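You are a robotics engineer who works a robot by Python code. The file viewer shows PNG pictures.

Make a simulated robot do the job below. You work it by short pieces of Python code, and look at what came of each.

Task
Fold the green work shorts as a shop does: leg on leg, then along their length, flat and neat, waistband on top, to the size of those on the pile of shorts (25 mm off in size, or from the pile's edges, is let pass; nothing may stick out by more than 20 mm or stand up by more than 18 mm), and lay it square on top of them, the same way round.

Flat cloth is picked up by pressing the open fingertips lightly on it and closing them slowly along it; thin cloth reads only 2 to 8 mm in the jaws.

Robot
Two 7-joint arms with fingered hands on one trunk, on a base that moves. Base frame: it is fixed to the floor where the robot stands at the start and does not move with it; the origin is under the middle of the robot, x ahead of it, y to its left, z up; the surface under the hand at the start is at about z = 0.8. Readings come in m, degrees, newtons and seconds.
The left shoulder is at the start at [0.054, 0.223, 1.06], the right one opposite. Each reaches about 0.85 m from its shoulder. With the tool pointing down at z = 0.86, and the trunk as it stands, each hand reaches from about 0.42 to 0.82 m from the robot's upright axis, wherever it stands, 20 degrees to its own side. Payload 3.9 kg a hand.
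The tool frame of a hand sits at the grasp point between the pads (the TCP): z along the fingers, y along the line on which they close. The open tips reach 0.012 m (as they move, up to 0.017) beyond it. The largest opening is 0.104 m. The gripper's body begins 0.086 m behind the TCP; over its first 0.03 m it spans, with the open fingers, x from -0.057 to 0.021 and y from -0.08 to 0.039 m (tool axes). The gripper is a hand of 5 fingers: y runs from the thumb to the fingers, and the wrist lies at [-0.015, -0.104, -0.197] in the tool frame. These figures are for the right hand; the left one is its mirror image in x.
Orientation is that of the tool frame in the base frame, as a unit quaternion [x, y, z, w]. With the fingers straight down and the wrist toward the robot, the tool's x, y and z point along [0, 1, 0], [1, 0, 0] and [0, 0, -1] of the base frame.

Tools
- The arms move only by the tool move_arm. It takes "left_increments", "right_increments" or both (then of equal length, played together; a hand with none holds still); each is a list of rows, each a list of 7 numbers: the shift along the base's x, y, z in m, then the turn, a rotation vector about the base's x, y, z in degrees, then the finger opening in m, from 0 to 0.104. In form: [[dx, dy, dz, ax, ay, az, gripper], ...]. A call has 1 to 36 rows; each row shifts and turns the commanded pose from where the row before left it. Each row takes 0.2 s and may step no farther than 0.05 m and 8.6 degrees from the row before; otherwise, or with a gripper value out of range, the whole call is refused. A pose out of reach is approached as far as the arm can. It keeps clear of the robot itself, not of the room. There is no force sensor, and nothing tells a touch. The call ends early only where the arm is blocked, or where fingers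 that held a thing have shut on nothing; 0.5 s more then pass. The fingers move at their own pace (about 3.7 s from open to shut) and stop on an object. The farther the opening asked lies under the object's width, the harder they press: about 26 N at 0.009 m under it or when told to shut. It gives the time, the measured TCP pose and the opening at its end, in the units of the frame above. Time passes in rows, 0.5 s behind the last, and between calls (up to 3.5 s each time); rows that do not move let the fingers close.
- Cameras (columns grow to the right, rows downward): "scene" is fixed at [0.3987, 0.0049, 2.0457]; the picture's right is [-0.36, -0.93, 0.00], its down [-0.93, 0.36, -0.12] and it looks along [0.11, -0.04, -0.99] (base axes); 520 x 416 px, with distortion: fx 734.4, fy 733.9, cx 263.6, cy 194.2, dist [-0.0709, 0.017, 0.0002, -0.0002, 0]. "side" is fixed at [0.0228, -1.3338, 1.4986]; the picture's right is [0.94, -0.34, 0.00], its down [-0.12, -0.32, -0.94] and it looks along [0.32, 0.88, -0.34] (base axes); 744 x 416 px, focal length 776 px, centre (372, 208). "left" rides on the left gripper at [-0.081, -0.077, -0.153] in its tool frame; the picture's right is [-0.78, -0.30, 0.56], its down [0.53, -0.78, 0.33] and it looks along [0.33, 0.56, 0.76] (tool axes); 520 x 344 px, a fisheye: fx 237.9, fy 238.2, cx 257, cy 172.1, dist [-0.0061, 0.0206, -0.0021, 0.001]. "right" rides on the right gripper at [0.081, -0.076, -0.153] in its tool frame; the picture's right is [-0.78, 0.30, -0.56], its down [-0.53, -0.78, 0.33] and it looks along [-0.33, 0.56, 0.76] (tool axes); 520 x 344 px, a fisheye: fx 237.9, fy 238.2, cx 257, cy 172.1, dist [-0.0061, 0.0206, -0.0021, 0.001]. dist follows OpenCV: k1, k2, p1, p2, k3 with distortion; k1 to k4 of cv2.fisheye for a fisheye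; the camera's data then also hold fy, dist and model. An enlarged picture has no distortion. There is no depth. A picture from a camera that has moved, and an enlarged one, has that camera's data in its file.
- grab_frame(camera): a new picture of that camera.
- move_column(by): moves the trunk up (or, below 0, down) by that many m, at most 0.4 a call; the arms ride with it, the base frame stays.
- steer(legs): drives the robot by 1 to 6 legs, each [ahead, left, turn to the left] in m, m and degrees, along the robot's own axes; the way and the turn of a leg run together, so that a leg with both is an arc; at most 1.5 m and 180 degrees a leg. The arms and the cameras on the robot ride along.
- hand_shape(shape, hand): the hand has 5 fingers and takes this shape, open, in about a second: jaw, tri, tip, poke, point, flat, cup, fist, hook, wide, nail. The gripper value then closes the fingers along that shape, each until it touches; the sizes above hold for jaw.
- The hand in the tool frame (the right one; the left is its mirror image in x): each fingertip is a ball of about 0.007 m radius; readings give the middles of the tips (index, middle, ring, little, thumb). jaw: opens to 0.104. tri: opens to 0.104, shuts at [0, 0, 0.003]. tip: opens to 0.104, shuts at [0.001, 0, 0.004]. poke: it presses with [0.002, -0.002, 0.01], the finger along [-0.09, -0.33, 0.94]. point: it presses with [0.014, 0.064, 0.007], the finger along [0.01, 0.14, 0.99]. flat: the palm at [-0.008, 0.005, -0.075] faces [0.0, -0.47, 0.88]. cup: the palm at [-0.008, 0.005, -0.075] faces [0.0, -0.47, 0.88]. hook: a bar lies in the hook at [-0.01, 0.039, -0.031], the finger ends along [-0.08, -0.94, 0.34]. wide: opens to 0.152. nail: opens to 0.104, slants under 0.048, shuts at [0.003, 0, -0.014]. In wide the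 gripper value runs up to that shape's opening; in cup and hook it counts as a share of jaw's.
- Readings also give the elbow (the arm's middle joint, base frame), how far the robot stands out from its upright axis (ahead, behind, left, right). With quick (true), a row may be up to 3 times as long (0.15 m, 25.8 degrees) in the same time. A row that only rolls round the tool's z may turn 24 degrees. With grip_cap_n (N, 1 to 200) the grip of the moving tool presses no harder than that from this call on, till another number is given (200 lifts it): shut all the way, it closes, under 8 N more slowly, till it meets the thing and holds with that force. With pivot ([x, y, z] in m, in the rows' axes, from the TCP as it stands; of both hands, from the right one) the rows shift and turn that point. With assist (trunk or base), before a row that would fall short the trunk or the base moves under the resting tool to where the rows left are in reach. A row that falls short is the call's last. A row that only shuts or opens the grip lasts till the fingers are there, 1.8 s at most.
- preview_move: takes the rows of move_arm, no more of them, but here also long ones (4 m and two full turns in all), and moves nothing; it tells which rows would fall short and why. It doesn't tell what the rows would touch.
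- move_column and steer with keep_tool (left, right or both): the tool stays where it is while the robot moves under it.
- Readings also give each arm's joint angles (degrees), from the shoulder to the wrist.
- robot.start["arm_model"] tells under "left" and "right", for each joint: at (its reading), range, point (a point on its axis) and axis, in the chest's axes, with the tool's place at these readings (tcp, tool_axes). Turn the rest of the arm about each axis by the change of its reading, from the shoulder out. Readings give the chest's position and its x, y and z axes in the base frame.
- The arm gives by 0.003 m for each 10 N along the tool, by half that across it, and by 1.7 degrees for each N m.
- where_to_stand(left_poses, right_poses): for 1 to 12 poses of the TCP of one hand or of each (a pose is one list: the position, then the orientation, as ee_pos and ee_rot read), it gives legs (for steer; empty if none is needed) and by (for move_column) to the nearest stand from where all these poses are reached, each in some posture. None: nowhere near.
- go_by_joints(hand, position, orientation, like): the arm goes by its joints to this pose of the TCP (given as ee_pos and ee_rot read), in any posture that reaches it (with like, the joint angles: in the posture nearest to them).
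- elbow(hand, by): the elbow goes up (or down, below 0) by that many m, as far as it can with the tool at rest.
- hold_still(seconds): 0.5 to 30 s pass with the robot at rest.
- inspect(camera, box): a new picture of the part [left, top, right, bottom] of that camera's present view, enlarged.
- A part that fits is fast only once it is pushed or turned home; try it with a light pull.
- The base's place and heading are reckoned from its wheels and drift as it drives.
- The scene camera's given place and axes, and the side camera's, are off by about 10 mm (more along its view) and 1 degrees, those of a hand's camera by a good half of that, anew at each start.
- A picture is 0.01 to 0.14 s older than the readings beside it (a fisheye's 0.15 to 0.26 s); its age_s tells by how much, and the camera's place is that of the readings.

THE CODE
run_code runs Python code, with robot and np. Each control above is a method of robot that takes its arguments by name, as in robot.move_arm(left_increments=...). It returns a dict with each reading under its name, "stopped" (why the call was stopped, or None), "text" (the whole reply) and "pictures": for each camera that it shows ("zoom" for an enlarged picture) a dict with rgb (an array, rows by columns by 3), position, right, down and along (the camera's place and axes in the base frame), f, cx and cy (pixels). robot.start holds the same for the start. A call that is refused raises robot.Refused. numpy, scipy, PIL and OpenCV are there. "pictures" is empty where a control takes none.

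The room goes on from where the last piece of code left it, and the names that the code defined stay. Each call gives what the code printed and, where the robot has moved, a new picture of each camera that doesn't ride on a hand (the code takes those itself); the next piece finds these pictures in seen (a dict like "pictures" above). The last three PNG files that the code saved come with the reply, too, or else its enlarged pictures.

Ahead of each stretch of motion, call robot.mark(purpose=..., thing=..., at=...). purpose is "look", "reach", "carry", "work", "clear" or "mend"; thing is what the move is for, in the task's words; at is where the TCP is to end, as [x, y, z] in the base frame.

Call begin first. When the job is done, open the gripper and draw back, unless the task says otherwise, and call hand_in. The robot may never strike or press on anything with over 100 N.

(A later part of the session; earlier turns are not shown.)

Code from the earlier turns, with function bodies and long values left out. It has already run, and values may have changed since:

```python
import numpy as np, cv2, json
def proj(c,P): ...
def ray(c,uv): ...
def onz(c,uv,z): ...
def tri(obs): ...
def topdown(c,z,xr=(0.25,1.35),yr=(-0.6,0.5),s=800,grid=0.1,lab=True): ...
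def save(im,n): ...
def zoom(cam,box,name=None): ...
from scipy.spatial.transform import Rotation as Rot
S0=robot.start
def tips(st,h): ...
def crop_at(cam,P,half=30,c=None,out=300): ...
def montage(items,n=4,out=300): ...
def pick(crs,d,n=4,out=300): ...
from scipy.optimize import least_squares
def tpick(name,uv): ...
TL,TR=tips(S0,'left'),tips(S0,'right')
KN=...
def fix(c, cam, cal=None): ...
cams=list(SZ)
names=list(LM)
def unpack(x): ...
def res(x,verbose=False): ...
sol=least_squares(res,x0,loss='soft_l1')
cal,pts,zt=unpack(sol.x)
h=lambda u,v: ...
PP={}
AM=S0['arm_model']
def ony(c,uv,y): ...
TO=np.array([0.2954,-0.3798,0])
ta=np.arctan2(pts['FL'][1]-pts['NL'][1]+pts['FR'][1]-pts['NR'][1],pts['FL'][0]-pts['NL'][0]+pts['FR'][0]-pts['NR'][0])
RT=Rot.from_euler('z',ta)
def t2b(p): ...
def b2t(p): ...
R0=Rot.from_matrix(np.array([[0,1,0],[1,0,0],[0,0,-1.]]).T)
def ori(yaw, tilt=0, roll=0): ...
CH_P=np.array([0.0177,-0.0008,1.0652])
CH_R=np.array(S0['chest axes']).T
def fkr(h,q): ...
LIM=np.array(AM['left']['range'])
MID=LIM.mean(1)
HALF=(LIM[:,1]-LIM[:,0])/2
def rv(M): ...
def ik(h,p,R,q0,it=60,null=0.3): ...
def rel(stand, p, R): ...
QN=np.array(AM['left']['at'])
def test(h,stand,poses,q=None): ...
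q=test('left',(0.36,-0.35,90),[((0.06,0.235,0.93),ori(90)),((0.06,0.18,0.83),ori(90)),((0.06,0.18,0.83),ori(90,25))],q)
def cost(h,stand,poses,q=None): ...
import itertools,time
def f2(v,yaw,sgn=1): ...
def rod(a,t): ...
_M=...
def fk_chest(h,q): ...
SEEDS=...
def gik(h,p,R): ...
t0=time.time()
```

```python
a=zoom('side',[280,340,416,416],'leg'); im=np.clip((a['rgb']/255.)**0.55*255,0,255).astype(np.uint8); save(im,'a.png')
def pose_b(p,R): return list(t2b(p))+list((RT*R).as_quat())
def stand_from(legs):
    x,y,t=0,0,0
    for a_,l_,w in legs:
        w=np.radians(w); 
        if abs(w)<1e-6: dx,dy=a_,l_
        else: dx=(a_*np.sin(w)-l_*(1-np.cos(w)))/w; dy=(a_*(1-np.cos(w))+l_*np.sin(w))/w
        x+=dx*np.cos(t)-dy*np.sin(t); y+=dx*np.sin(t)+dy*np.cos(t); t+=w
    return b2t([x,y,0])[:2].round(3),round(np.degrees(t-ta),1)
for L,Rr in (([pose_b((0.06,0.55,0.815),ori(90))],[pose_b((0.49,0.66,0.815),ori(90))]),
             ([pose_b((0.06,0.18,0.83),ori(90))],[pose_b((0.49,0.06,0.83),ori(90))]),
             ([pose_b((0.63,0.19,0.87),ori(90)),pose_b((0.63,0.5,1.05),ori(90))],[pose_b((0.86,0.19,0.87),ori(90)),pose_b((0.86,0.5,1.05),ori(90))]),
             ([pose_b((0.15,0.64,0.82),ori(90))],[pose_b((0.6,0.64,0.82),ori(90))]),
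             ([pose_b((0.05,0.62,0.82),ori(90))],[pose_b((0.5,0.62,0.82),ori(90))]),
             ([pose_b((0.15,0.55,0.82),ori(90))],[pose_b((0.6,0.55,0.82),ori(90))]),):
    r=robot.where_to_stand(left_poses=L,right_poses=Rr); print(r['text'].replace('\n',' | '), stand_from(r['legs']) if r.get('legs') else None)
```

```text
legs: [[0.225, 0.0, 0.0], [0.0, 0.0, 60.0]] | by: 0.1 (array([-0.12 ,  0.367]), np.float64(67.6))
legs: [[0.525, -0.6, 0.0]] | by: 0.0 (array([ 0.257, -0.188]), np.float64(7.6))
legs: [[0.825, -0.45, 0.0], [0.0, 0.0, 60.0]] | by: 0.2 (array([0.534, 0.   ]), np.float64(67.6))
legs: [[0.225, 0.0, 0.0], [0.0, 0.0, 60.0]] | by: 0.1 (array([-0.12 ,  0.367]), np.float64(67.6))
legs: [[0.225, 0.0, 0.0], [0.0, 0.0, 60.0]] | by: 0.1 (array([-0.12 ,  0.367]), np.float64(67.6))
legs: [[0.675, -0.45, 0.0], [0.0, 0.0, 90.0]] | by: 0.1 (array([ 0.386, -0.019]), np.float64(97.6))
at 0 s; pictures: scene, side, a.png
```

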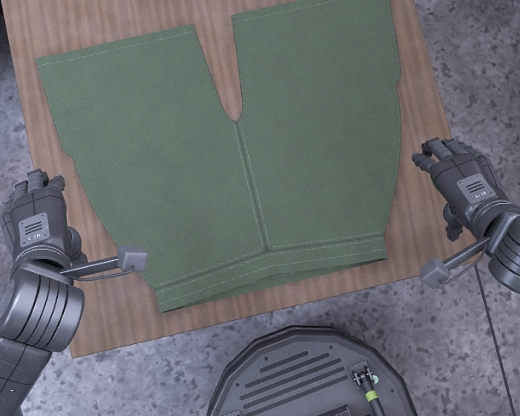

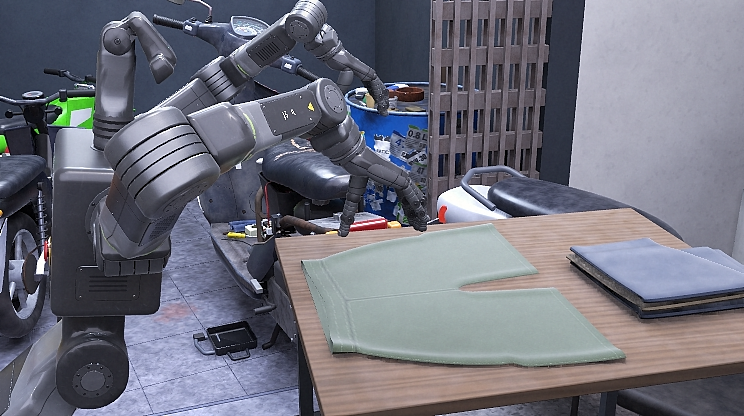

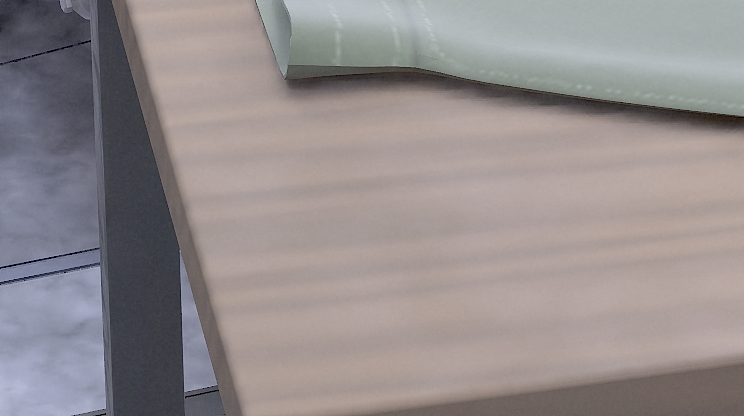

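```python
def leg_to(a,b):
    w=np.radians(b[2]-a[2]); t=np.radians(a[2]); d=np.array(b[:2])-a[:2]
    dl=np.array([d[0]*np.cos(t)+d[1]*np.sin(t),-d[0]*np.sin(t)+d[1]*np.cos(t)])
    if abs(w)<1e-4: return [float(dl[0]),float(dl[1]),0.0]
    V=np.array([[np.sin(w),-(1-np.cos(w))],[1-np.cos(w),np.sin(w)]])/w
    v=np.linalg.solve(V,dl); return [float(v[0]),float(v[1]),float(np.degrees(w))]
def along(a,leg,s):
    w=np.radians(leg[2])*s; t=np.radians(a[2]); v=np.array(leg[:2])*s
    dl=v if abs(w)<1e-6 else np.array([[np.sin(w),-(1-np.cos(w))],[1-np.cos(w),np.sin(w)]])/w@v
    return np.array([a[0]+dl[0]*np.cos(t)-dl[1]*np.sin(t),a[1]+dl[0]*np.sin(t)+dl[1]*np.cos(t),a[2]+np.degrees(w)])
def stand_odo(st):
    x,y,hd=st['robot x, y, heading']; p=b2t([x,y,0]); return np.array([p[0],p[1],hd-np.degrees(ta)])
way=[stand_odo(S0),np.array([-0.31,-0.02,15]),np.array([0.10,-0.30,70]),np.array([0.38,-0.21,90])]
LEGS=[leg_to(way[i],way[i+1]) for i in range(len(way)-1)]
print(np.round(LEGS,3))
for a,lg in zip(way,LEGS):
    for s in np.linspace(0,1,6):
        p=along(a,lg,s); d=np.hypot(max(0.02-p[0],0,p[0]-0.08),max(0.02-p[1],0,p[1]-0.08))
        rear=t2b([p[0]-0.42*np.cos(np.radians(p[2])),p[1]-0.42*np.sin(np.radians(p[2])),0])
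        print(p.round(2),'to leg %.3f'%d,'rear',rear[:2].round(2))
# probe free floor behind the path
for st in ((-0.45,-0.2,15),(-0.35,-0.45,45),(-0.1,-0.55,70)):
    Rs=Rot.from_euler('z',st[2],degrees=True); o=np.array([st[0],st[1],0])
    Lp=[pose_b(Rs.apply([0.45,0.22,0.85])+o,Rs*ori(0)),pose_b(Rs.apply([0.72,0.22,0.85])+o,Rs*ori(0))]
    Rp=[pose_b(Rs.apply([0.45,-0.22,0.85])+o,Rs*ori(0)),pose_b(Rs.apply([0.72,-0.22,0.85])+o,Rs*ori(0))]
    r=robot.where_to_stand(left_poses=Lp,right_poses=Rp); print(st,r['text'].replace('\n',' | '), stand_from(r['legs']) if r.get('legs') else None)
```

```text
[[-3.600e-02 -3.580e-01  7.399e+00]
 [ 1.180e-01 -5.030e-01  5.500e+01]
 [ 1.380e-01 -2.610e-01  2.000e+01]]
[-0.34  0.34  7.6 ] to leg 0.446 rear [-0.42  0.  ]
[-0.34  0.27  9.08] to leg 0.406 rear [-0.43 -0.08]
[-0.34  0.19 10.56] to leg 0.374 rear [-0.43 -0.16]
[-0.33  0.12 12.04] to leg 0.352 rear [-0.43 -0.25]
[-0.32  0.05 13.52] to leg 0.341 rear [-0.43 -0.33]
[-0.31 -0.02 15.  ] to leg 0.332 rear [-0.43 -0.41]
[-0.31 -0.02 15.  ] to leg 0.332 rear [-0.43 -0.41]
[-0.25 -0.11 26.  ] to leg 0.300 rear [-0.37 -0.58]
[-0.18 -0.18 37.  ] to leg 0.282 rear [-0.27 -0.74]
[-0.1  -0.24 48.  ] to leg 0.282 rear [-0.15 -0.87]
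[-0.   -0.28 59.  ] to leg 0.299 rear [-0.   -0.98]
[ 0.1 -0.3 70. ] to leg 0.321 rear [ 0.16 -1.06]
[ 0.1 -0.3 70. ] to leg 0.321 rear [ 0.16 -1.06]
[ 0.16 -0.29 74.  ] to leg 0.320 rear [ 0.25 -1.07]
[ 0.22 -0.28 78.  ] to leg 0.325 rear [ 0.33 -1.08]
[ 0.27 -0.26 82.  ] to leg 0.338 rear [ 0.42 -1.08]
[ 0.33 -0.24 86.  ] to leg 0.355 rear [ 0.5  -1.07]
[ 0.38 -0.21 90.  ] to leg 0.378 rear [ 0.59 -1.05]
(-0.45, -0.2, 15) legs: [[-0.075, -0.225, 0.0]] | by: -0.1 (array([-0.388,  0.104]), np.float64(7.6))
(-0.35, -0.45, 45) legs: [[0.15, -0.6, 0.0]] | by: 0.2 (array([-0.115, -0.237]), np.float64(7.6))
(-0.1, -0.55, 70) legs: [[0.225, -0.675, 0.0]] | by: -0.1 (array([-0.031, -0.302]), np.float64(7.6))
at 0 s; pictures: scene, side
```

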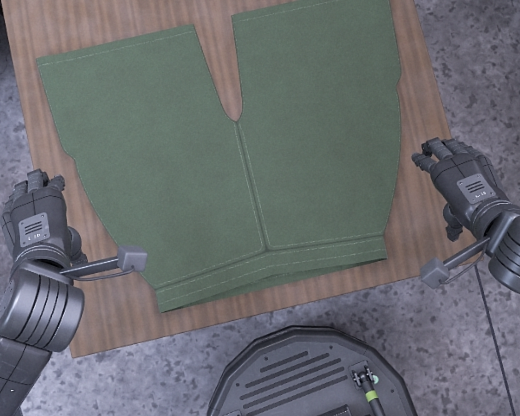

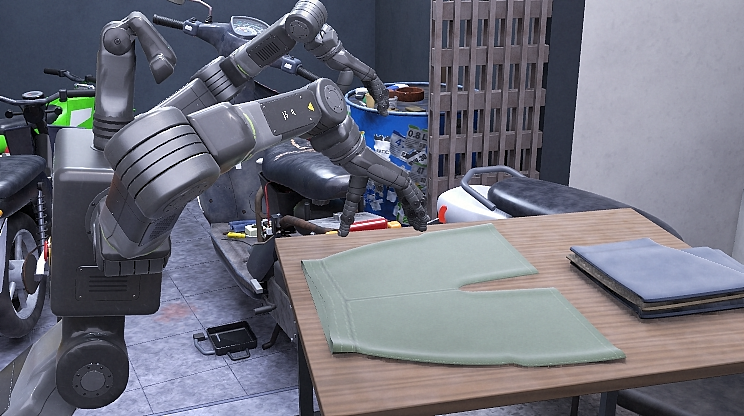

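```python
way=[stand_odo(S0),np.array([-0.35,-0.05,17]),np.array([0.07,-0.36,72]),np.array([0.38,-0.21,90])]
LEGS=[leg_to(way[i],way[i+1]) for i in range(len(way)-1)]
print(min(np.hypot(max(0.02-p[0],0,p[0]-0.08),max(0.02-p[1],0,p[1]-0.08)) for a,lg in zip(way,LEGS) for p in [along(a,lg,s) for s in np.linspace(0,1,20)]))
robot.mark(purpose='reach',thing='green work shorts, outer seam of the left leg',at=list(t2b([0.49,0.665,0.81])))
st=robot.steer(legs=LEGS[:1]); print(st['stopped'],stand_odo(st))
if st['stopped'] is None and np.linalg.norm(stand_odo(st)[:2]-way[1][:2])<0.022:
    st=robot.steer(legs=[leg_to(stand_odo(st),way[2]),LEGS[2]]); print(st['stopped'],stand_odo(st))
print(st['text'])
```

```text
0.3398631762715471
None [-0.34453183 -0.05213051 16.60099256]
None [ 0.3924855  -0.22859314 88.60099256]
t: 8.5
left_ee_pos: [0.55, -0.0762, 1.1122]
left_ee_rot: [0.08, 0.997, -0.002, 0.001]
left_width: 0.1037
left_shape: jaw
left_fingertips: [[-0.0062, 0.0579, 0.0029], [0.0118, 0.0585, 0.0044], [0.0277, 0.0602, 0.0004], [0.043, 0.0563, -0.0193], [0.0003, -0.0589, 0.0014]]
left_joint angles: [119.1, 41.1, -71.9, 92.0, 77.7, -97.1, 48.1]
left_elbow: [0.284, -0.295, 1.155]
right_ee_pos: [0.9965, -0.2807, 1.0494]
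right_ee_rot: [0.08, 0.997, -0.001, 0.0]
right_width: 0.1037
right_shape: jaw
right_fingertips: [[0.0056, 0.0581, 0.0038], [-0.0113, 0.0597, 0.0045], [-0.0277, 0.0583, -0.0005], [-0.0428, 0.0562, -0.0184], [0.0005, -0.0591, 0.0019]]
right_joint angles: [4.0, 124.2, 29.0, 124.3, 102.1, -61.9, 51.6]
right_elbow: [1.152, -0.646, 1.25]
trunk travel left (down, up): [-0.183, 0.208]
robot x, y, heading: [0.6542, -0.6583, 81.0]
stands out: [0.63, 0.42, 0.5, 0.57]
chest position: [0.6595, -0.6381, 1.0652]
chest axes: [[0.158, 0.9749, -0.1566], [-0.9871, 0.1601, 0.001], [0.0261, 0.1544, 0.9877]]
cut short: leg 1
at 8 s; pictures: scene, side
```

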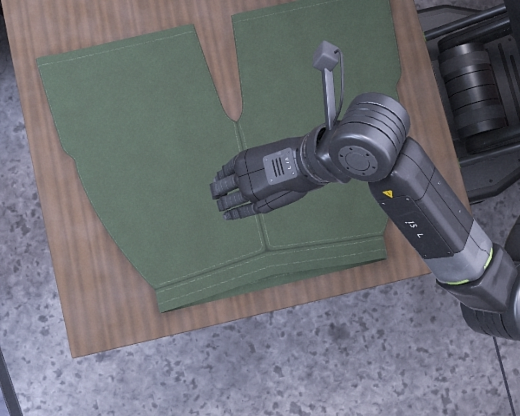

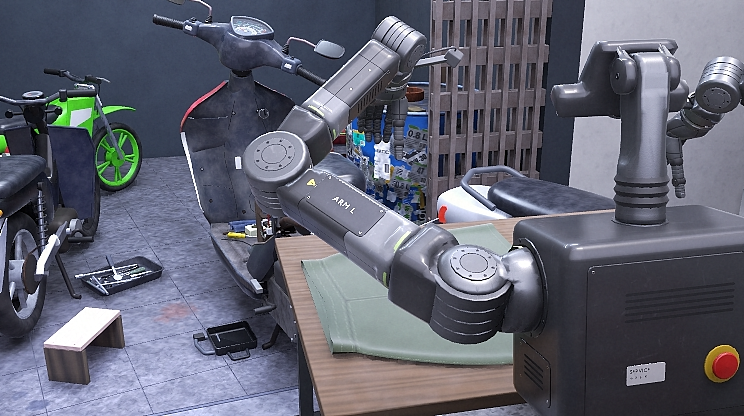

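```python
ODO=np.zeros(3)   # true = Rz(ODO[2]) about the robot's axis + shift
def odo_T(st,o=None):
    o=ODO if o is None else o
    c=np.array([*st['robot x, y, heading'][:2],0]); Rz=Rot.from_euler('z',o[2],degrees=True)
    return Rz,c+np.array([o[0],o[1],0])-Rz.apply(c)
def world(c,cam,st,o=None,cal=None):
    c=fix(c,cam,cal)
    if cam in('left','right'):
        Rz,t=odo_T(st,o); c['position']=Rz.apply(c['position'])+t
        for k in('right','down','along'): c[k]=Rz.apply(c[k])
    return c
def intab(c):
    c=dict(c); c['position']=b2t(c['position'])
    for k in('right','down','along'): c[k]=RT.inv().apply(c[k])
    return c
ST1=st
G={k:robot.grab_frame(camera=k)['pictures'][k] for k in('left','right')}
save(np.hstack([cv2.resize(G[k]['rgb'],None,fx=1.7,fy=1.7) for k in G]),'a.png')
CR1={}
for cam in('left','right'):
    CR1[cam]=[]
    for k,P in list(pts.items()):
        z=crop_at(cam,P,half=35,c=G[cam])
        if z is not None: CR1[cam].append((k,z))
save(montage(CR1['left']),'b.png'); save(montage(CR1['right']),'c.png')
```

```text
at 8 s; pictures: a.png, b.png, c.png
```

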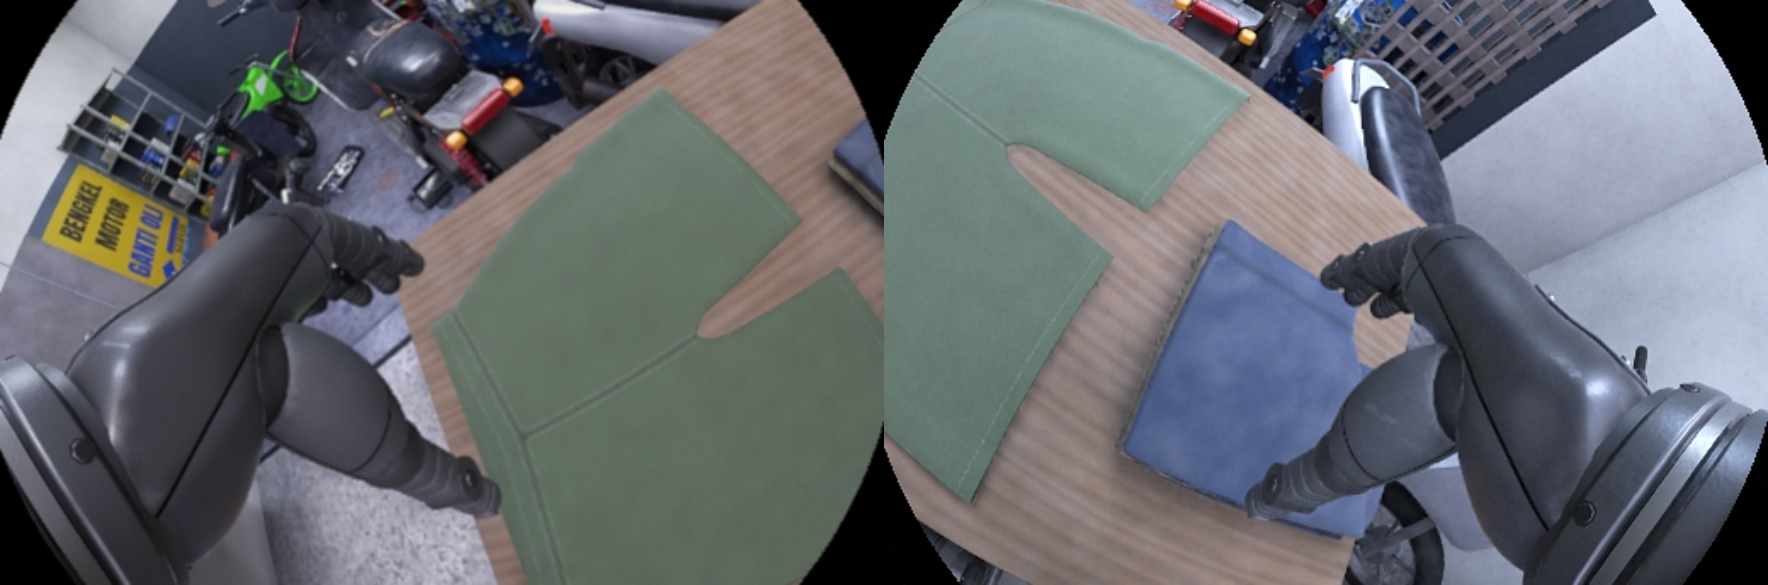

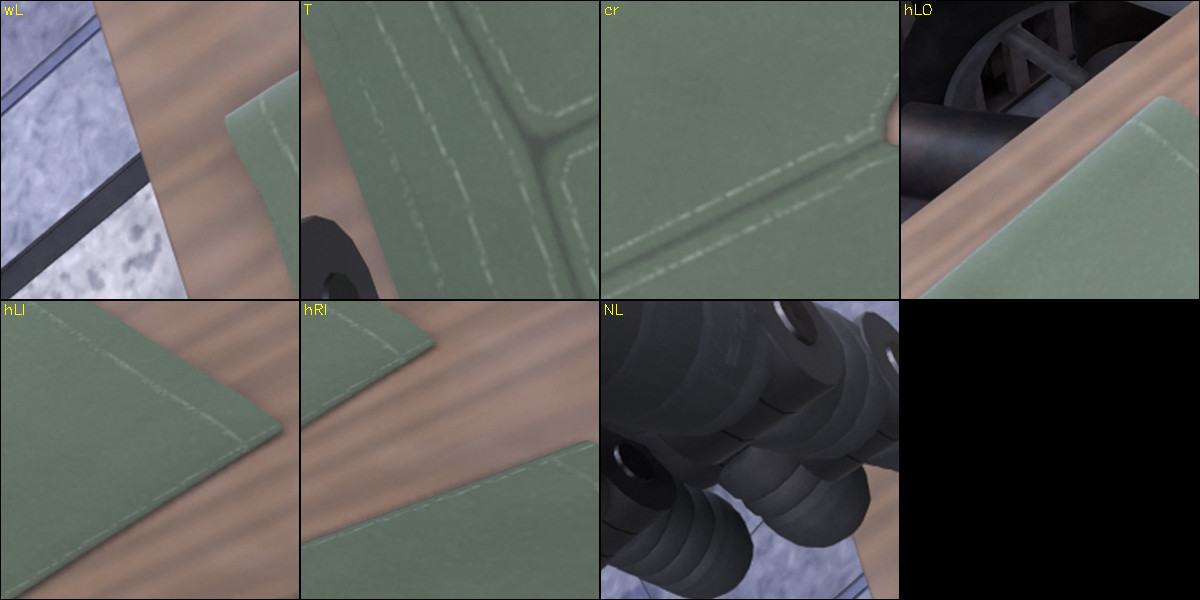

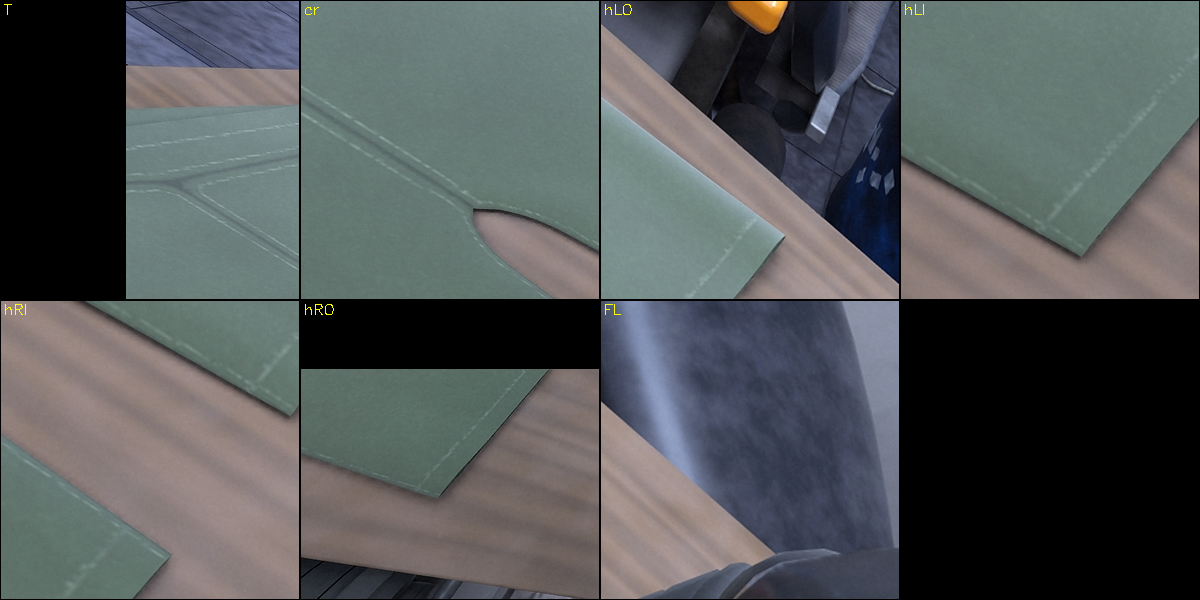

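```python
OB1={'left':pick(CR1['left'],dict(wL=(224,119),T=(539,150),cr=(885,141),hLI=(283,429),hRI=(589,440))),
     'right':pick(CR1['right'],dict(T=(179,186),cr=(473,210),hLO=(785,237),hLI=(1082,256),hRI=(171,556),hRO=(440,496)))}
KN[2]=('side',*tpick('side right0',(799,429)),TR[0],30)
def res2(x,verbose=False):
    r=list(res(x[:-3])); cal,p,zt=unpack(x[:-3]); o=x[-3:]
    for cam in OB1:
        for k,(z,uv) in OB1[cam].items():
            e=proj(world(z,cam,ST1,o,cal),p[k])-uv; r+=list(e/2.0)
            if verbose: print(cam,k,e.round(1))
    return np.array(r)
s1=least_squares(res2,np.concatenate([sol.x,[0,0,0]])); s1=least_squares(res2,s1.x,loss='soft_l1'); res2(s1.x,True)
CAL,pts,ZT=unpack(s1.x[:-3]); ODO=s1.x[-3:].copy()
for k in cams: print(k,np.degrees(CAL[k][:3]).round(2),(CAL[k][3:]*1000).round(1))
cov=np.linalg.inv(s1.jac.T@s1.jac); print('ODO',ODO,np.sqrt(np.diag(cov))[-3:],'zt',ZT,np.sqrt(cov[-4,-4]))
TO=np.array([*pts['NR'][:2],0]); ta=np.arctan2(pts['FL'][1]-pts['NL'][1]+pts['FR'][1]-pts['NR'][1],pts['FL'][0]-pts['NL'][0]+pts['FR'][0]-pts['NR'][0]); RT=Rot.from_euler('z',ta)
for k in names: print(k,b2t(pts[k]).round(4))
def stand_true(st):
    x,y,hd=st['robot x, y, heading']; p=b2t([x+ODO[0],y+ODO[1],0]); return np.array([p[0],p[1],hd+ODO[2]-np.degrees(ta)])
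print(stand_true(ST1))
```

```text
left wL [-0.2  0. ]
left T [ 0.  -1.6]
left cr [0.3 0.9]
left hLI [0.4 0. ]
left hRI [0.5 0.3]
right T [-2.2  1.5]
right cr [-0.2 -1.4]
right hLO [ 1.8 -0.5]
right hLI [-0.9 -0.8]
right hRI [ 0.8 -0.5]
right hRO [0.5 0.9]
scene [ 0.1   0.81 -0.24] [-0.2  0.3 -1.9]
side [-0.69  0.08  0.09] [-3.3 -0.1  9.6]
left [-0.16  0.51  0.26] [-2.1 -0.5 12.8]
right [ 0.36 -0.11 -0.06] [ 5.7 -3.4  4.9]
ODO [-0.00974805  0.01720639  1.52873168] [0.00256748 0.00161796 0.09898315] zt 0.7982749465762913 0.002594923480599573
wL [0.0401 0.5579 0.8069]
wR [0.0408 0.1646 0.8095]
T [0.1025 0.3596 0.8031]
cr [0.3308 0.3594 0.8024]
hLO [0.5207 0.6763 0.805 ]
hLI [0.5195 0.3931 0.8018]
hRI [0.5199 0.3248 0.802 ]
hRO [0.5198 0.0433 0.8068]
NL [0.     0.7185 0.7983]
NR [0.     0.     0.7983]
FL [0.9195 0.7186 0.7983]
FR [ 9.193e-01 -2.000e-04  7.983e-01]
[ 0.38027592 -0.21227891 90.1088649 ]
at 8 s; pictures: none, as the robot has not moved
```

```python
def tcp_t(st,h):
    Rz,t=odo_T(st); return b2t(Rz.apply(st[h+'_ee_pos'])+t), RT.inv()*Rz*Rot.from_quat(st[h+'_ee_rot'])
def tips_t(st,h):
    p,R=tcp_t(st,h); return p+R.apply(st[h+'_fingertips'])
def t2odo(st,p,R):
    Rz,t=odo_T(st); return Rz.inv().apply(t2b(p)-t), Rz.inv()*RT*R
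def ytr(R):
    a=(R*R0.inv()).as_euler('ZYX',degrees=True); return np.array([a[0],-a[1],a[2]])
def show(st):
    print('t',st['t'],'stopped',st['stopped'],'stand',stand_true(st).round(3),'chest z',st['chest position'][2])
    for h in('left','right'):
        p,R=tcp_t(st,h); print(' ',h,p.round(4),ytr(R).round(1),'w',st[h+'_width'],'q',st[h+'_joint angles'])
        print('     tips',tips_t(st,h).round(4).tolist())
    for ln in st['text'].split('\n'):
        if 'short' in ln or 'block' in ln or 'shut' in ln: print('  !!',ln)
p,R=t2odo(st,(0.49,0.52,0.95),ori(90))
q,ep,er,el=ik('right',*rel(stand_true(st),(0.49,0.52,0.95),ori(90)),QN); print(q.round(0),ep,el)
robot.mark(purpose='reach',thing='green work shorts, outer seam of the left leg',at=list(t2odo(st,(0.49,0.66,0.81),ori(90))[0]))
st=robot.go_by_joints(hand='right',position=[float(v) for v in p],orientation=[float(v) for v in R.as_quat()],like=[float(v) for v in q]); show(st)
if st['stopped'] is None:
    st=robot.steer(legs=[[0.115,0,0]]); show(st)
```

```text
[104.  14. -80.  51.  64. -71.  38.] 2.7755575615628914e-16 [ 0.37665956 -0.2857283   1.08935867]
t 13.4 stopped None stand [ 0.38  -0.212 90.109] chest z 1.0656
  left [0.1831 0.3454 1.1123] [89.9 -0.1 -0.2] w 0.1037 q [119.1, 41.3, -71.8, 92.4, 77.7, -97.2, 48.4]
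     tips [[0.1894, 0.4033, 1.1093], [0.1714, 0.4039, 1.1078], [0.1555, 0.4057, 1.1117], [0.1401, 0.4018, 1.1313], [0.1827, 0.2865, 1.111]]
  right [0.4904 0.5199 0.9495] [89.8 -0.2 -0. ] w 0.1037 q [102.1, 14.7, -76.6, 52.6, 61.2, -73.7, 38.3]
     tips [[0.4849, 0.578, 0.9455], [0.5018, 0.5795, 0.9448], [0.5182, 0.5781, 0.9498], [0.5333, 0.576, 0.9677], [0.4897, 0.4608, 0.9478]]
t 15.4 stopped None stand [ 0.383 -0.091 89.809] chest z 1.0656
  left [0.188  0.4622 1.1126] [89.8 -0.1 -0.2] w 0.1037 q [119.1, 41.4, -71.8, 92.5, 77.7, -97.2, 48.4]
     tips [[0.1944, 0.52, 1.1096], [0.1764, 0.5207, 1.1081], [0.1605, 0.5224, 1.112], [0.1451, 0.5186, 1.1316], [0.1875, 0.4033, 1.1113]]
  right [0.4953 0.6361 0.9504] [89.7 -0.2 -0. ] w 0.1037 q [102.1, 14.7, -76.5, 52.7, 61.2, -73.8, 38.3]
     tips [[0.49, 0.6942, 0.9464], [0.5069, 0.6957, 0.9457], [0.5233, 0.6943, 0.9507], [0.5384, 0.6922, 0.9686], [0.4945, 0.577, 0.9487]]
at 15 s; pictures: scene, side
```

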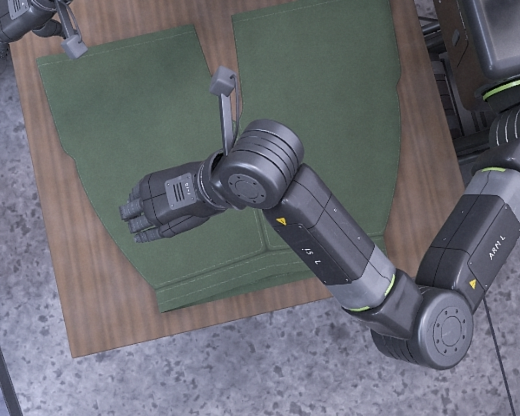

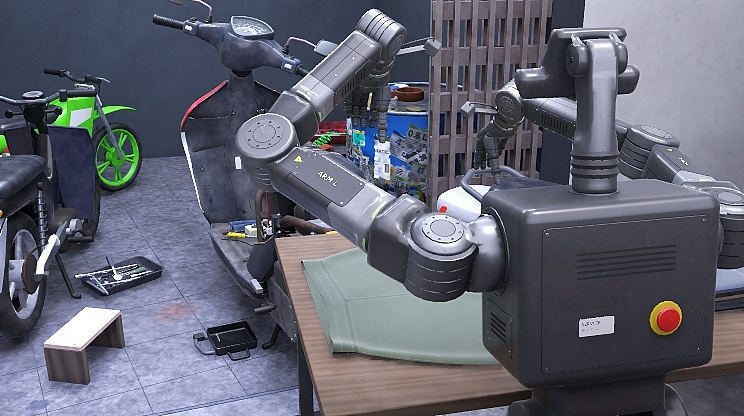

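```python
from scipy.interpolate import CubicSpline, PchipInterpolator
from scipy.spatial.transform import Slerp
CMD={}
def sync(st,hs=('left','right')):
    for h in hs:
        p,R=tcp_t(st,h); CMD[h]=[p,R,CMD[h][2] if h in CMD else 0.104]
def path(h,keys,n,ease=True,ts=None):
    # keys: list of (p,R,w) in table frame; returns n poses
    K=[tuple(CMD[h])]+list(keys); P=np.array([k[0] for k in K],float)
    if ts is None:
        d=np.linalg.norm(np.diff(P,axis=0),axis=1)+np.array([0.15*(K[i+1][1]*K[i][1].inv()).magnitude() for i in range(len(K)-1)])+1e-4
        ts=np.concatenate([[0],np.cumsum(d)])/d.sum()
    s=np.arange(1,n+1)/n
    if ease: s=0.5*s+0.5*(0.5-0.5*np.cos(np.pi*s))
    s=np.clip(s,0,1); ts=np.array(ts,float); ts[-1]=1
    pp=PchipInterpolator(ts,P)(s); RR=Slerp(ts,Rot.concatenate([k[1] for k in K]))(s); ww=np.interp(s,ts,[k[2] for k in K])
    return [(pp[i],RR[i],ww[i]) for i in range(n)]
def rows(h,poses):
    Rz,_=odo_T(st); M=Rz.inv()*RT; p0,Rp,_=CMD[h]; out=[]
    for p,R,w in poses:
        out.append([float(v) for v in list(M.apply(np.array(p)-p0))+list(M.apply((R*Rp.inv()).as_rotvec(degrees=True)))+[w]]); p0,Rp=np.array(p),R
    return out
def kw(L,R):
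    d={}
    if L is not None: d['left_increments']=rows('left',L)
    if R is not None: d['right_increments']=rows('right',R)
    return d
def prev(L=None,R=None):
    d=kw(L,R)
    for k,v in d.items(): v=np.array(v); print(k,'max step %.3f m %.1f deg'%(np.linalg.norm(v[:,:3],axis=1).max(),np.linalg.norm(v[:,3:6],axis=1).max()))
    t=robot.preview_move(**d)['text']; t='\n'.join(l for l in t.split('\n') if 'fingertips' not in l); print(t); return 'fall short' not in t
def go(L=None,R=None,quiet=False,**k):
    global st
    st=robot.move_arm(**kw(L,R),**k)
    for h,ps in(('left',L),('right',R)):
        if ps is not None: CMD[h]=[np.array(ps[-1][0],float),ps[-1][1],ps[-1][2]]
    if not quiet: show(st)
    return st
def mark(purpose,thing,p): robot.mark(purpose=purpose,thing=thing,at=[float(v) for v in t2odo(st,p,ori(0))[0]])
sync(st)
L=path('left',[((0.085,0.535,0.93),ori(90),0.05),((0.068,0.5455,0.845),ori(90),0.040)],12)
R=path('right',[((0.49,0.6605,0.845),ori(90),0.040)],12)
if prev(L,R):
    go(L,R)
    G={k:robot.grab_frame(camera=k)['pictures'][k] for k in('left','right')}
    save(np.hstack([cv2.resize(G[k]['rgb'],None,fx=1.7,fy=1.7) for k in G]),'a.png')
    print(st['left_fingertips'],st['right_fingertips'])
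```

```text
left_increments max step 0.033 m 0.0 deg
right_increments max step 0.012 m 0.0 deg
every row is in reach
t 19.0 stopped None stand [ 0.383 -0.091 89.809] chest z 1.0655
  left [0.0687 0.5444 0.8449] [89.9 -0.1 -0.2] w 0.0426 q [90.1, 54.0, -79.8, 86.8, 63.4, -61.9, 37.2]
     tips [[0.0753, 0.5762, 0.841], [0.058, 0.5714, 0.8407], [0.042, 0.5722, 0.8439], [0.0252, 0.575, 0.8567], [0.0691, 0.5164, 0.8421]]
  right [0.4902 0.6608 0.8448] [89.7 -0.2 -0.1] w 0.0393 q [92.9, 10.1, -77.4, 43.0, 56.6, -62.6, 36.5]
     tips [[0.4845, 0.687, 0.8404], [0.5002, 0.6877, 0.8407], [0.517, 0.6879, 0.8445], [0.5332, 0.6905, 0.8562], [0.4901, 0.6324, 0.8419]]
[[-0.0065, 0.0318, 0.0039], [0.0108, 0.027, 0.0041], [0.0268, 0.0278, 0.0008], [0.0435, 0.0305, -0.012], [-0.0004, -0.028, 0.0028]] [[0.0059, 0.0262, 0.0043], [-0.0098, 0.027, 0.004], [-0.0266, 0.0272, 0.0003], [-0.0428, 0.0299, -0.0114], [0.0, -0.0284, 0.003]]
at 19 s; pictures: scene, side, a.png
```

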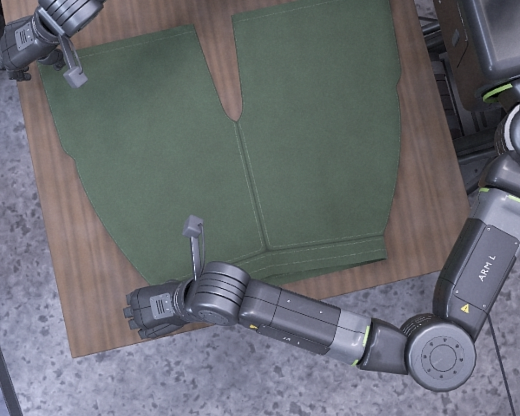

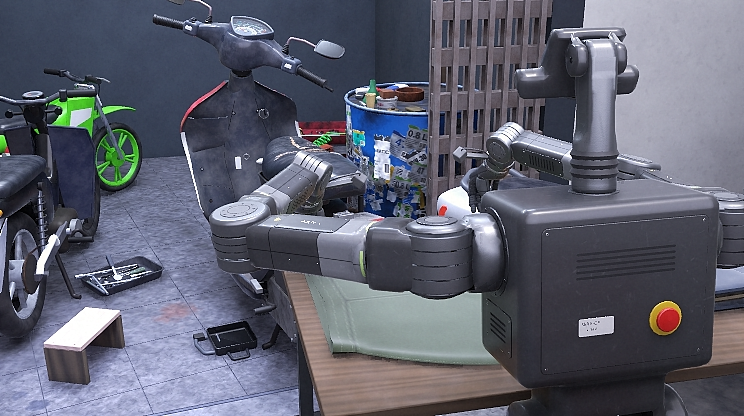

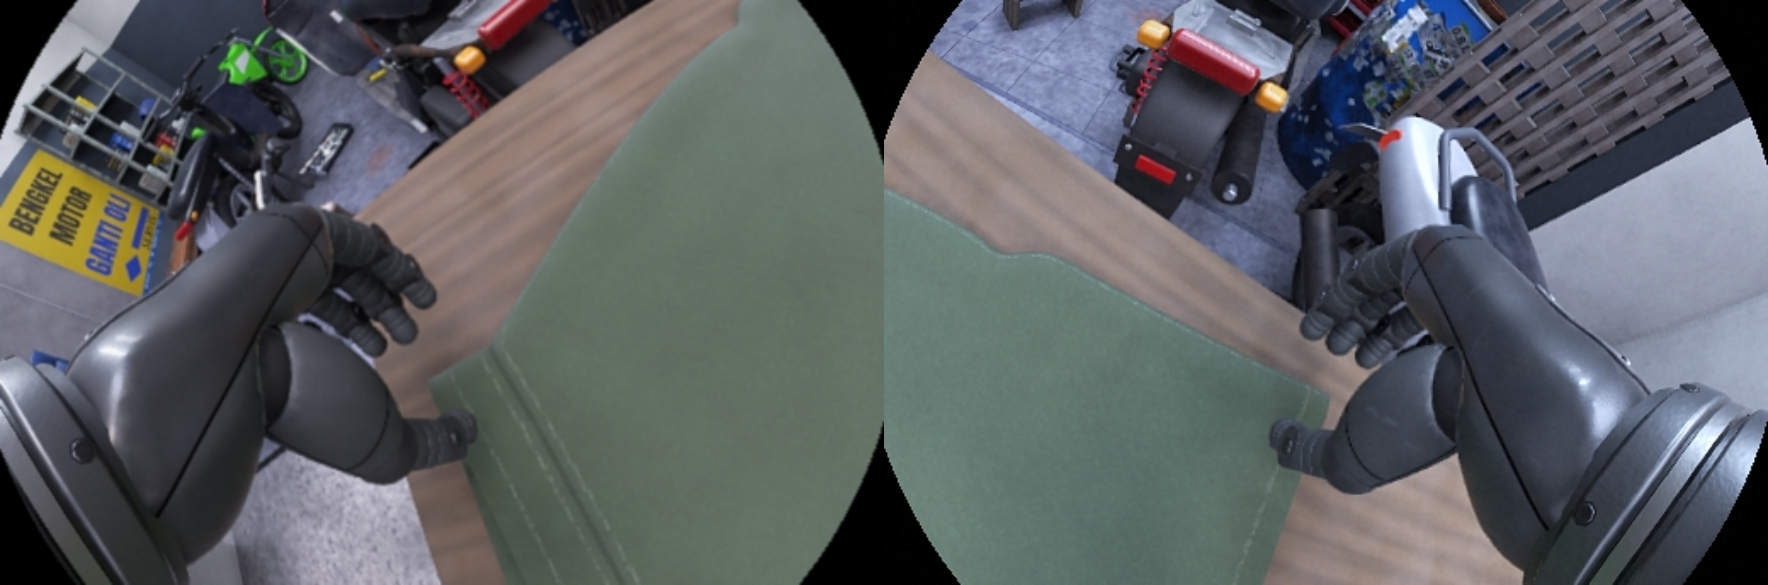

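```python
def hcam(cam,c=None,s=None):
    c=c if c is not None else robot.grab_frame(camera=cam)['pictures'][cam]
    return intab(world(c,cam,s or st))
def hzoom(cam,box): return intab(world(zoom(cam,box),cam,st))
def draw(c,P,col=(255,0,0),r=4,im=None,k=1):
    im=c['rgb'].copy() if im is None else im
    for q in proj(c,np.atleast_2d(P)): cv2.circle(im,(int(round((q[0]+.5)*k-.5)),int(round((q[1]+.5)*k-.5))),r,col,1,cv2.LINE_AA)
    return im
PT={k:b2t(pts[k]) for k in pts}
ST2=st
ZZ={'left':zoom('left',[190,140,330,280]),'right':zoom('right',[190,140,330,280])}
ims=[]
for cam,k in(('left','wL'),('right','hLO')):
    c=intab(world(ZZ[cam],cam,st)); im=cv2.resize(c['rgb'],None,fx=1.7,fy=1.7,interpolation=cv2.INTER_CUBIC)
    draw(c,PT[k],im=im,k=1.7); T=tips_t(st,cam); draw(c,T,(0,255,255),6,im,1.7); T2=T.copy(); T2[:,2]=ZT; draw(c,T2,(255,255,0),6,im,1.7)
    ims.append(im)
save(np.hstack(ims),'a.png')
save(np.hstack([topdown(hcam('left'),0.805,(-0.02,0.25),(0.42,0.75),2400,0.02),topdown(hcam('right'),0.805,(0.31,0.58),(0.42,0.75),2400,0.02)]),'b.png')
```

```text
at 19 s; pictures: a.png, b.png
```

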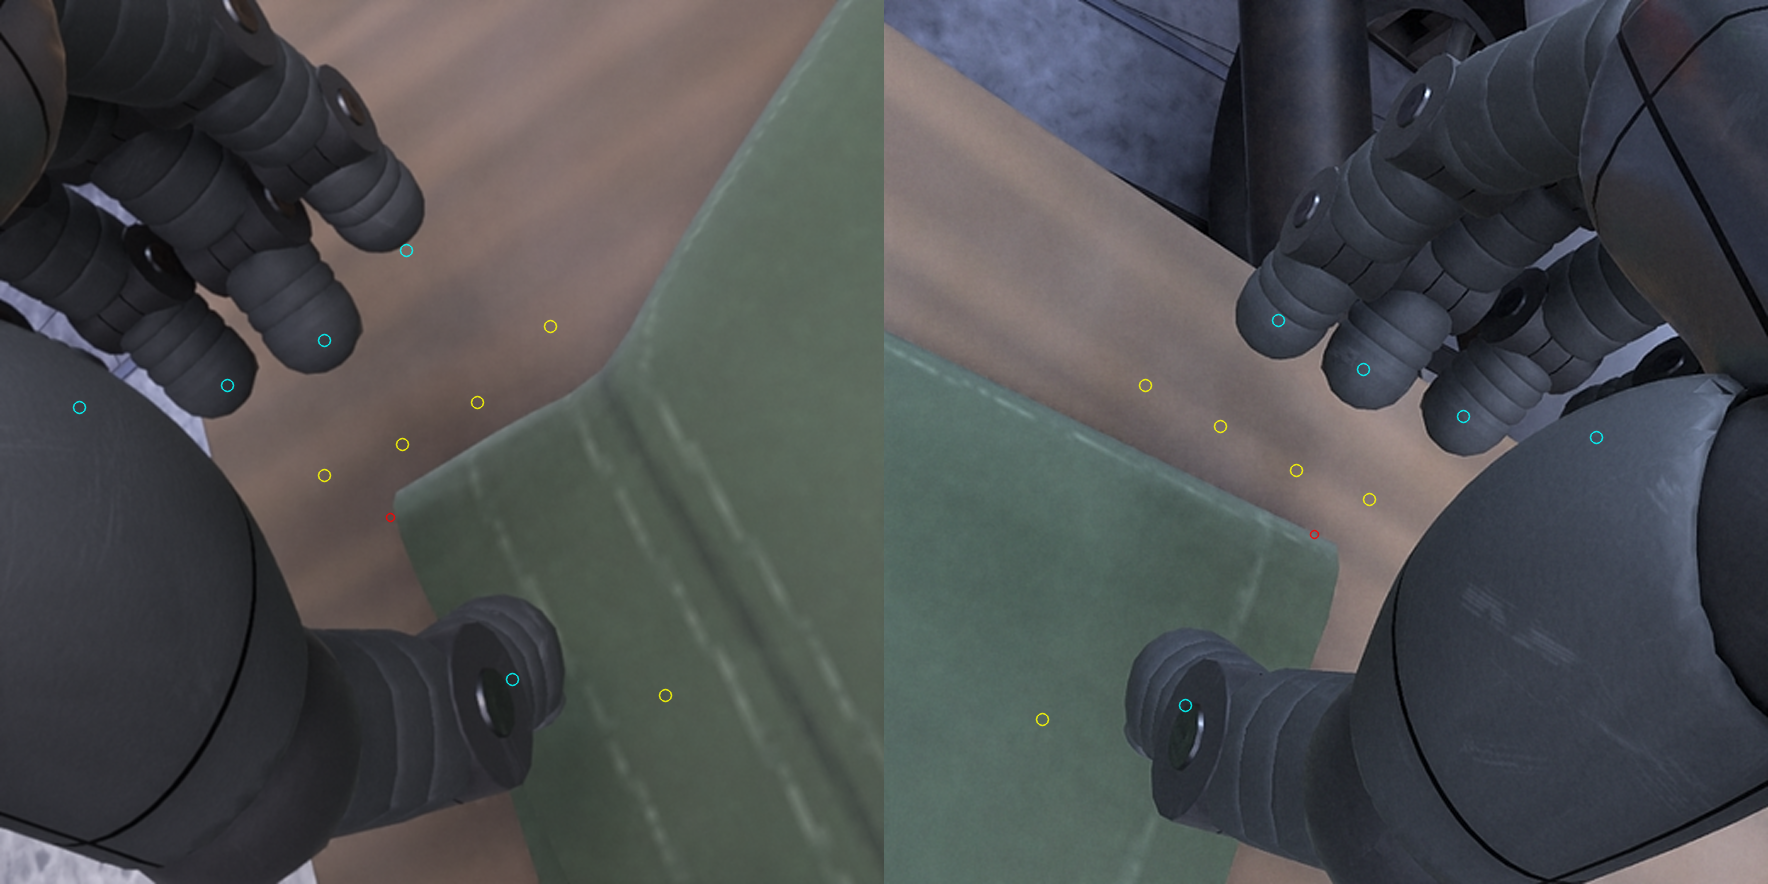

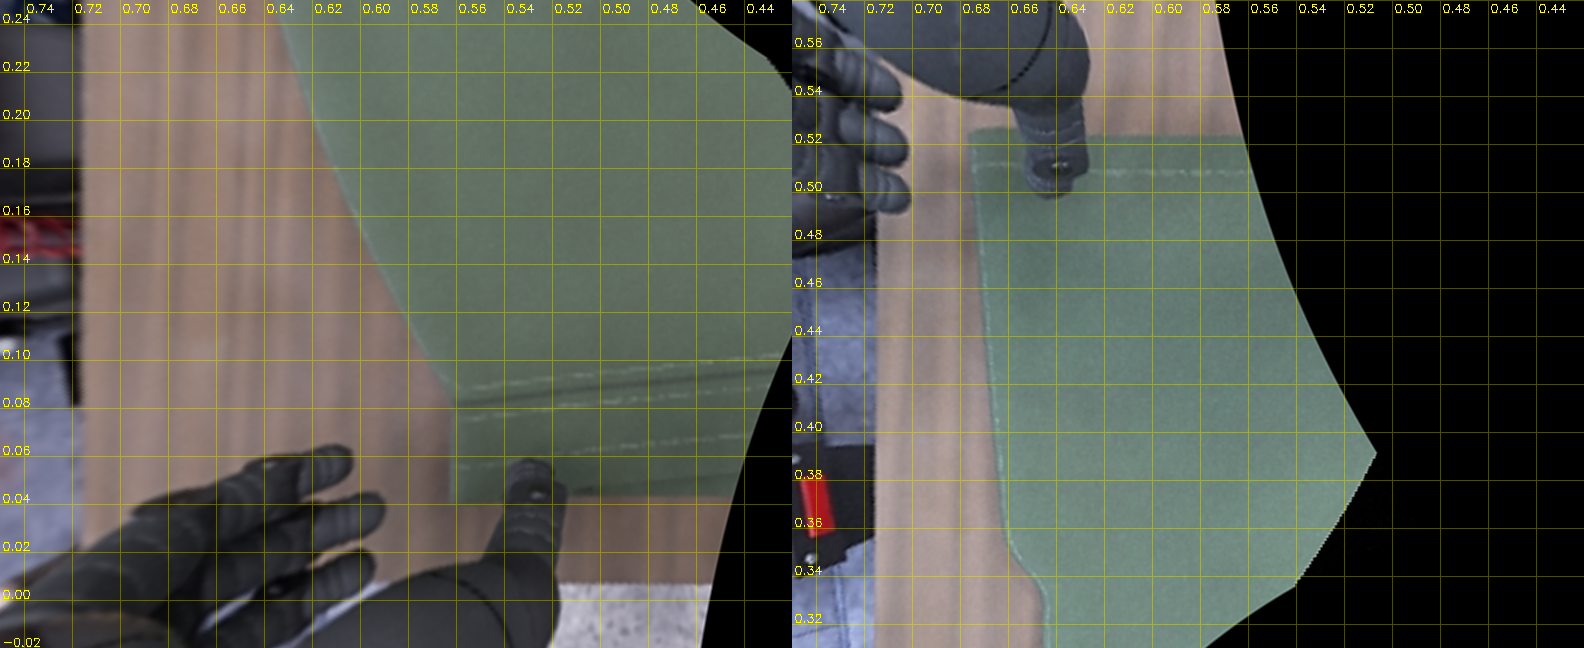

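```python
ODO[:2]+=RT.apply([-0.0035,0,0])[:2]
for h_ in CMD: CMD[h_][0]=CMD[h_][0]+np.array([-0.0035,0,0])
L=path('left',[((0.067,0.5455,0.809),ori(90),0.040)],5)
R=path('right',[((0.492,0.6615,0.809),ori(90),0.040)],5)
go(L,R)
def handpics(name='a.png',box=(190,140,330,280),k=1.7,hs=('left','right')):
    global ZZ
    ZZ={c:hzoom(c,list(box)) for c in hs}
    save(np.hstack([cv2.resize(np.clip((ZZ[c]['rgb']/255.)**0.75*255,0,255).astype(np.uint8),None,fx=k,fy=k,interpolation=cv2.INTER_CUBIC) for c in hs]),name)
handpics(); print(st['left_fingertips'],st['right_fingertips'])
```

```text
t 20.5 stopped None stand [ 0.379 -0.091 89.809] chest z 1.0659
  left [0.0683 0.5442 0.8137] [89.8  0.  -0.3] w 0.0409 q [86.6, 53.3, -80.3, 85.9, 60.9, -58.5, 38.5]
     tips [[0.0751, 0.5711, 0.8095], [0.0576, 0.5712, 0.8095], [0.0416, 0.5721, 0.8128], [0.0248, 0.5748, 0.8255], [0.0686, 0.5162, 0.8109]]
  right [0.4915 0.6616 0.8128] [89.8 -0.2 -0. ] w 0.0397 q [89.9, 9.6, -77.3, 40.7, 55.3, -59.2, 35.7]
     tips [[0.4857, 0.6878, 0.8084], [0.5014, 0.6885, 0.8087], [0.5182, 0.6887, 0.8124], [0.5344, 0.6914, 0.8241], [0.4914, 0.6332, 0.8099]]
[[-0.0067, 0.0269, 0.0043], [0.0108, 0.027, 0.0041], [0.0268, 0.0278, 0.0008], [0.0435, 0.0305, -0.012], [-0.0004, -0.028, 0.0028]] [[0.0059, 0.0262, 0.0043], [-0.0098, 0.027, 0.004], [-0.0266, 0.0272, 0.0003], [-0.0428, 0.0299, -0.0114], [0.0, -0.0284, 0.003]]
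at 21 s; pictures: scene, side, a.png
```

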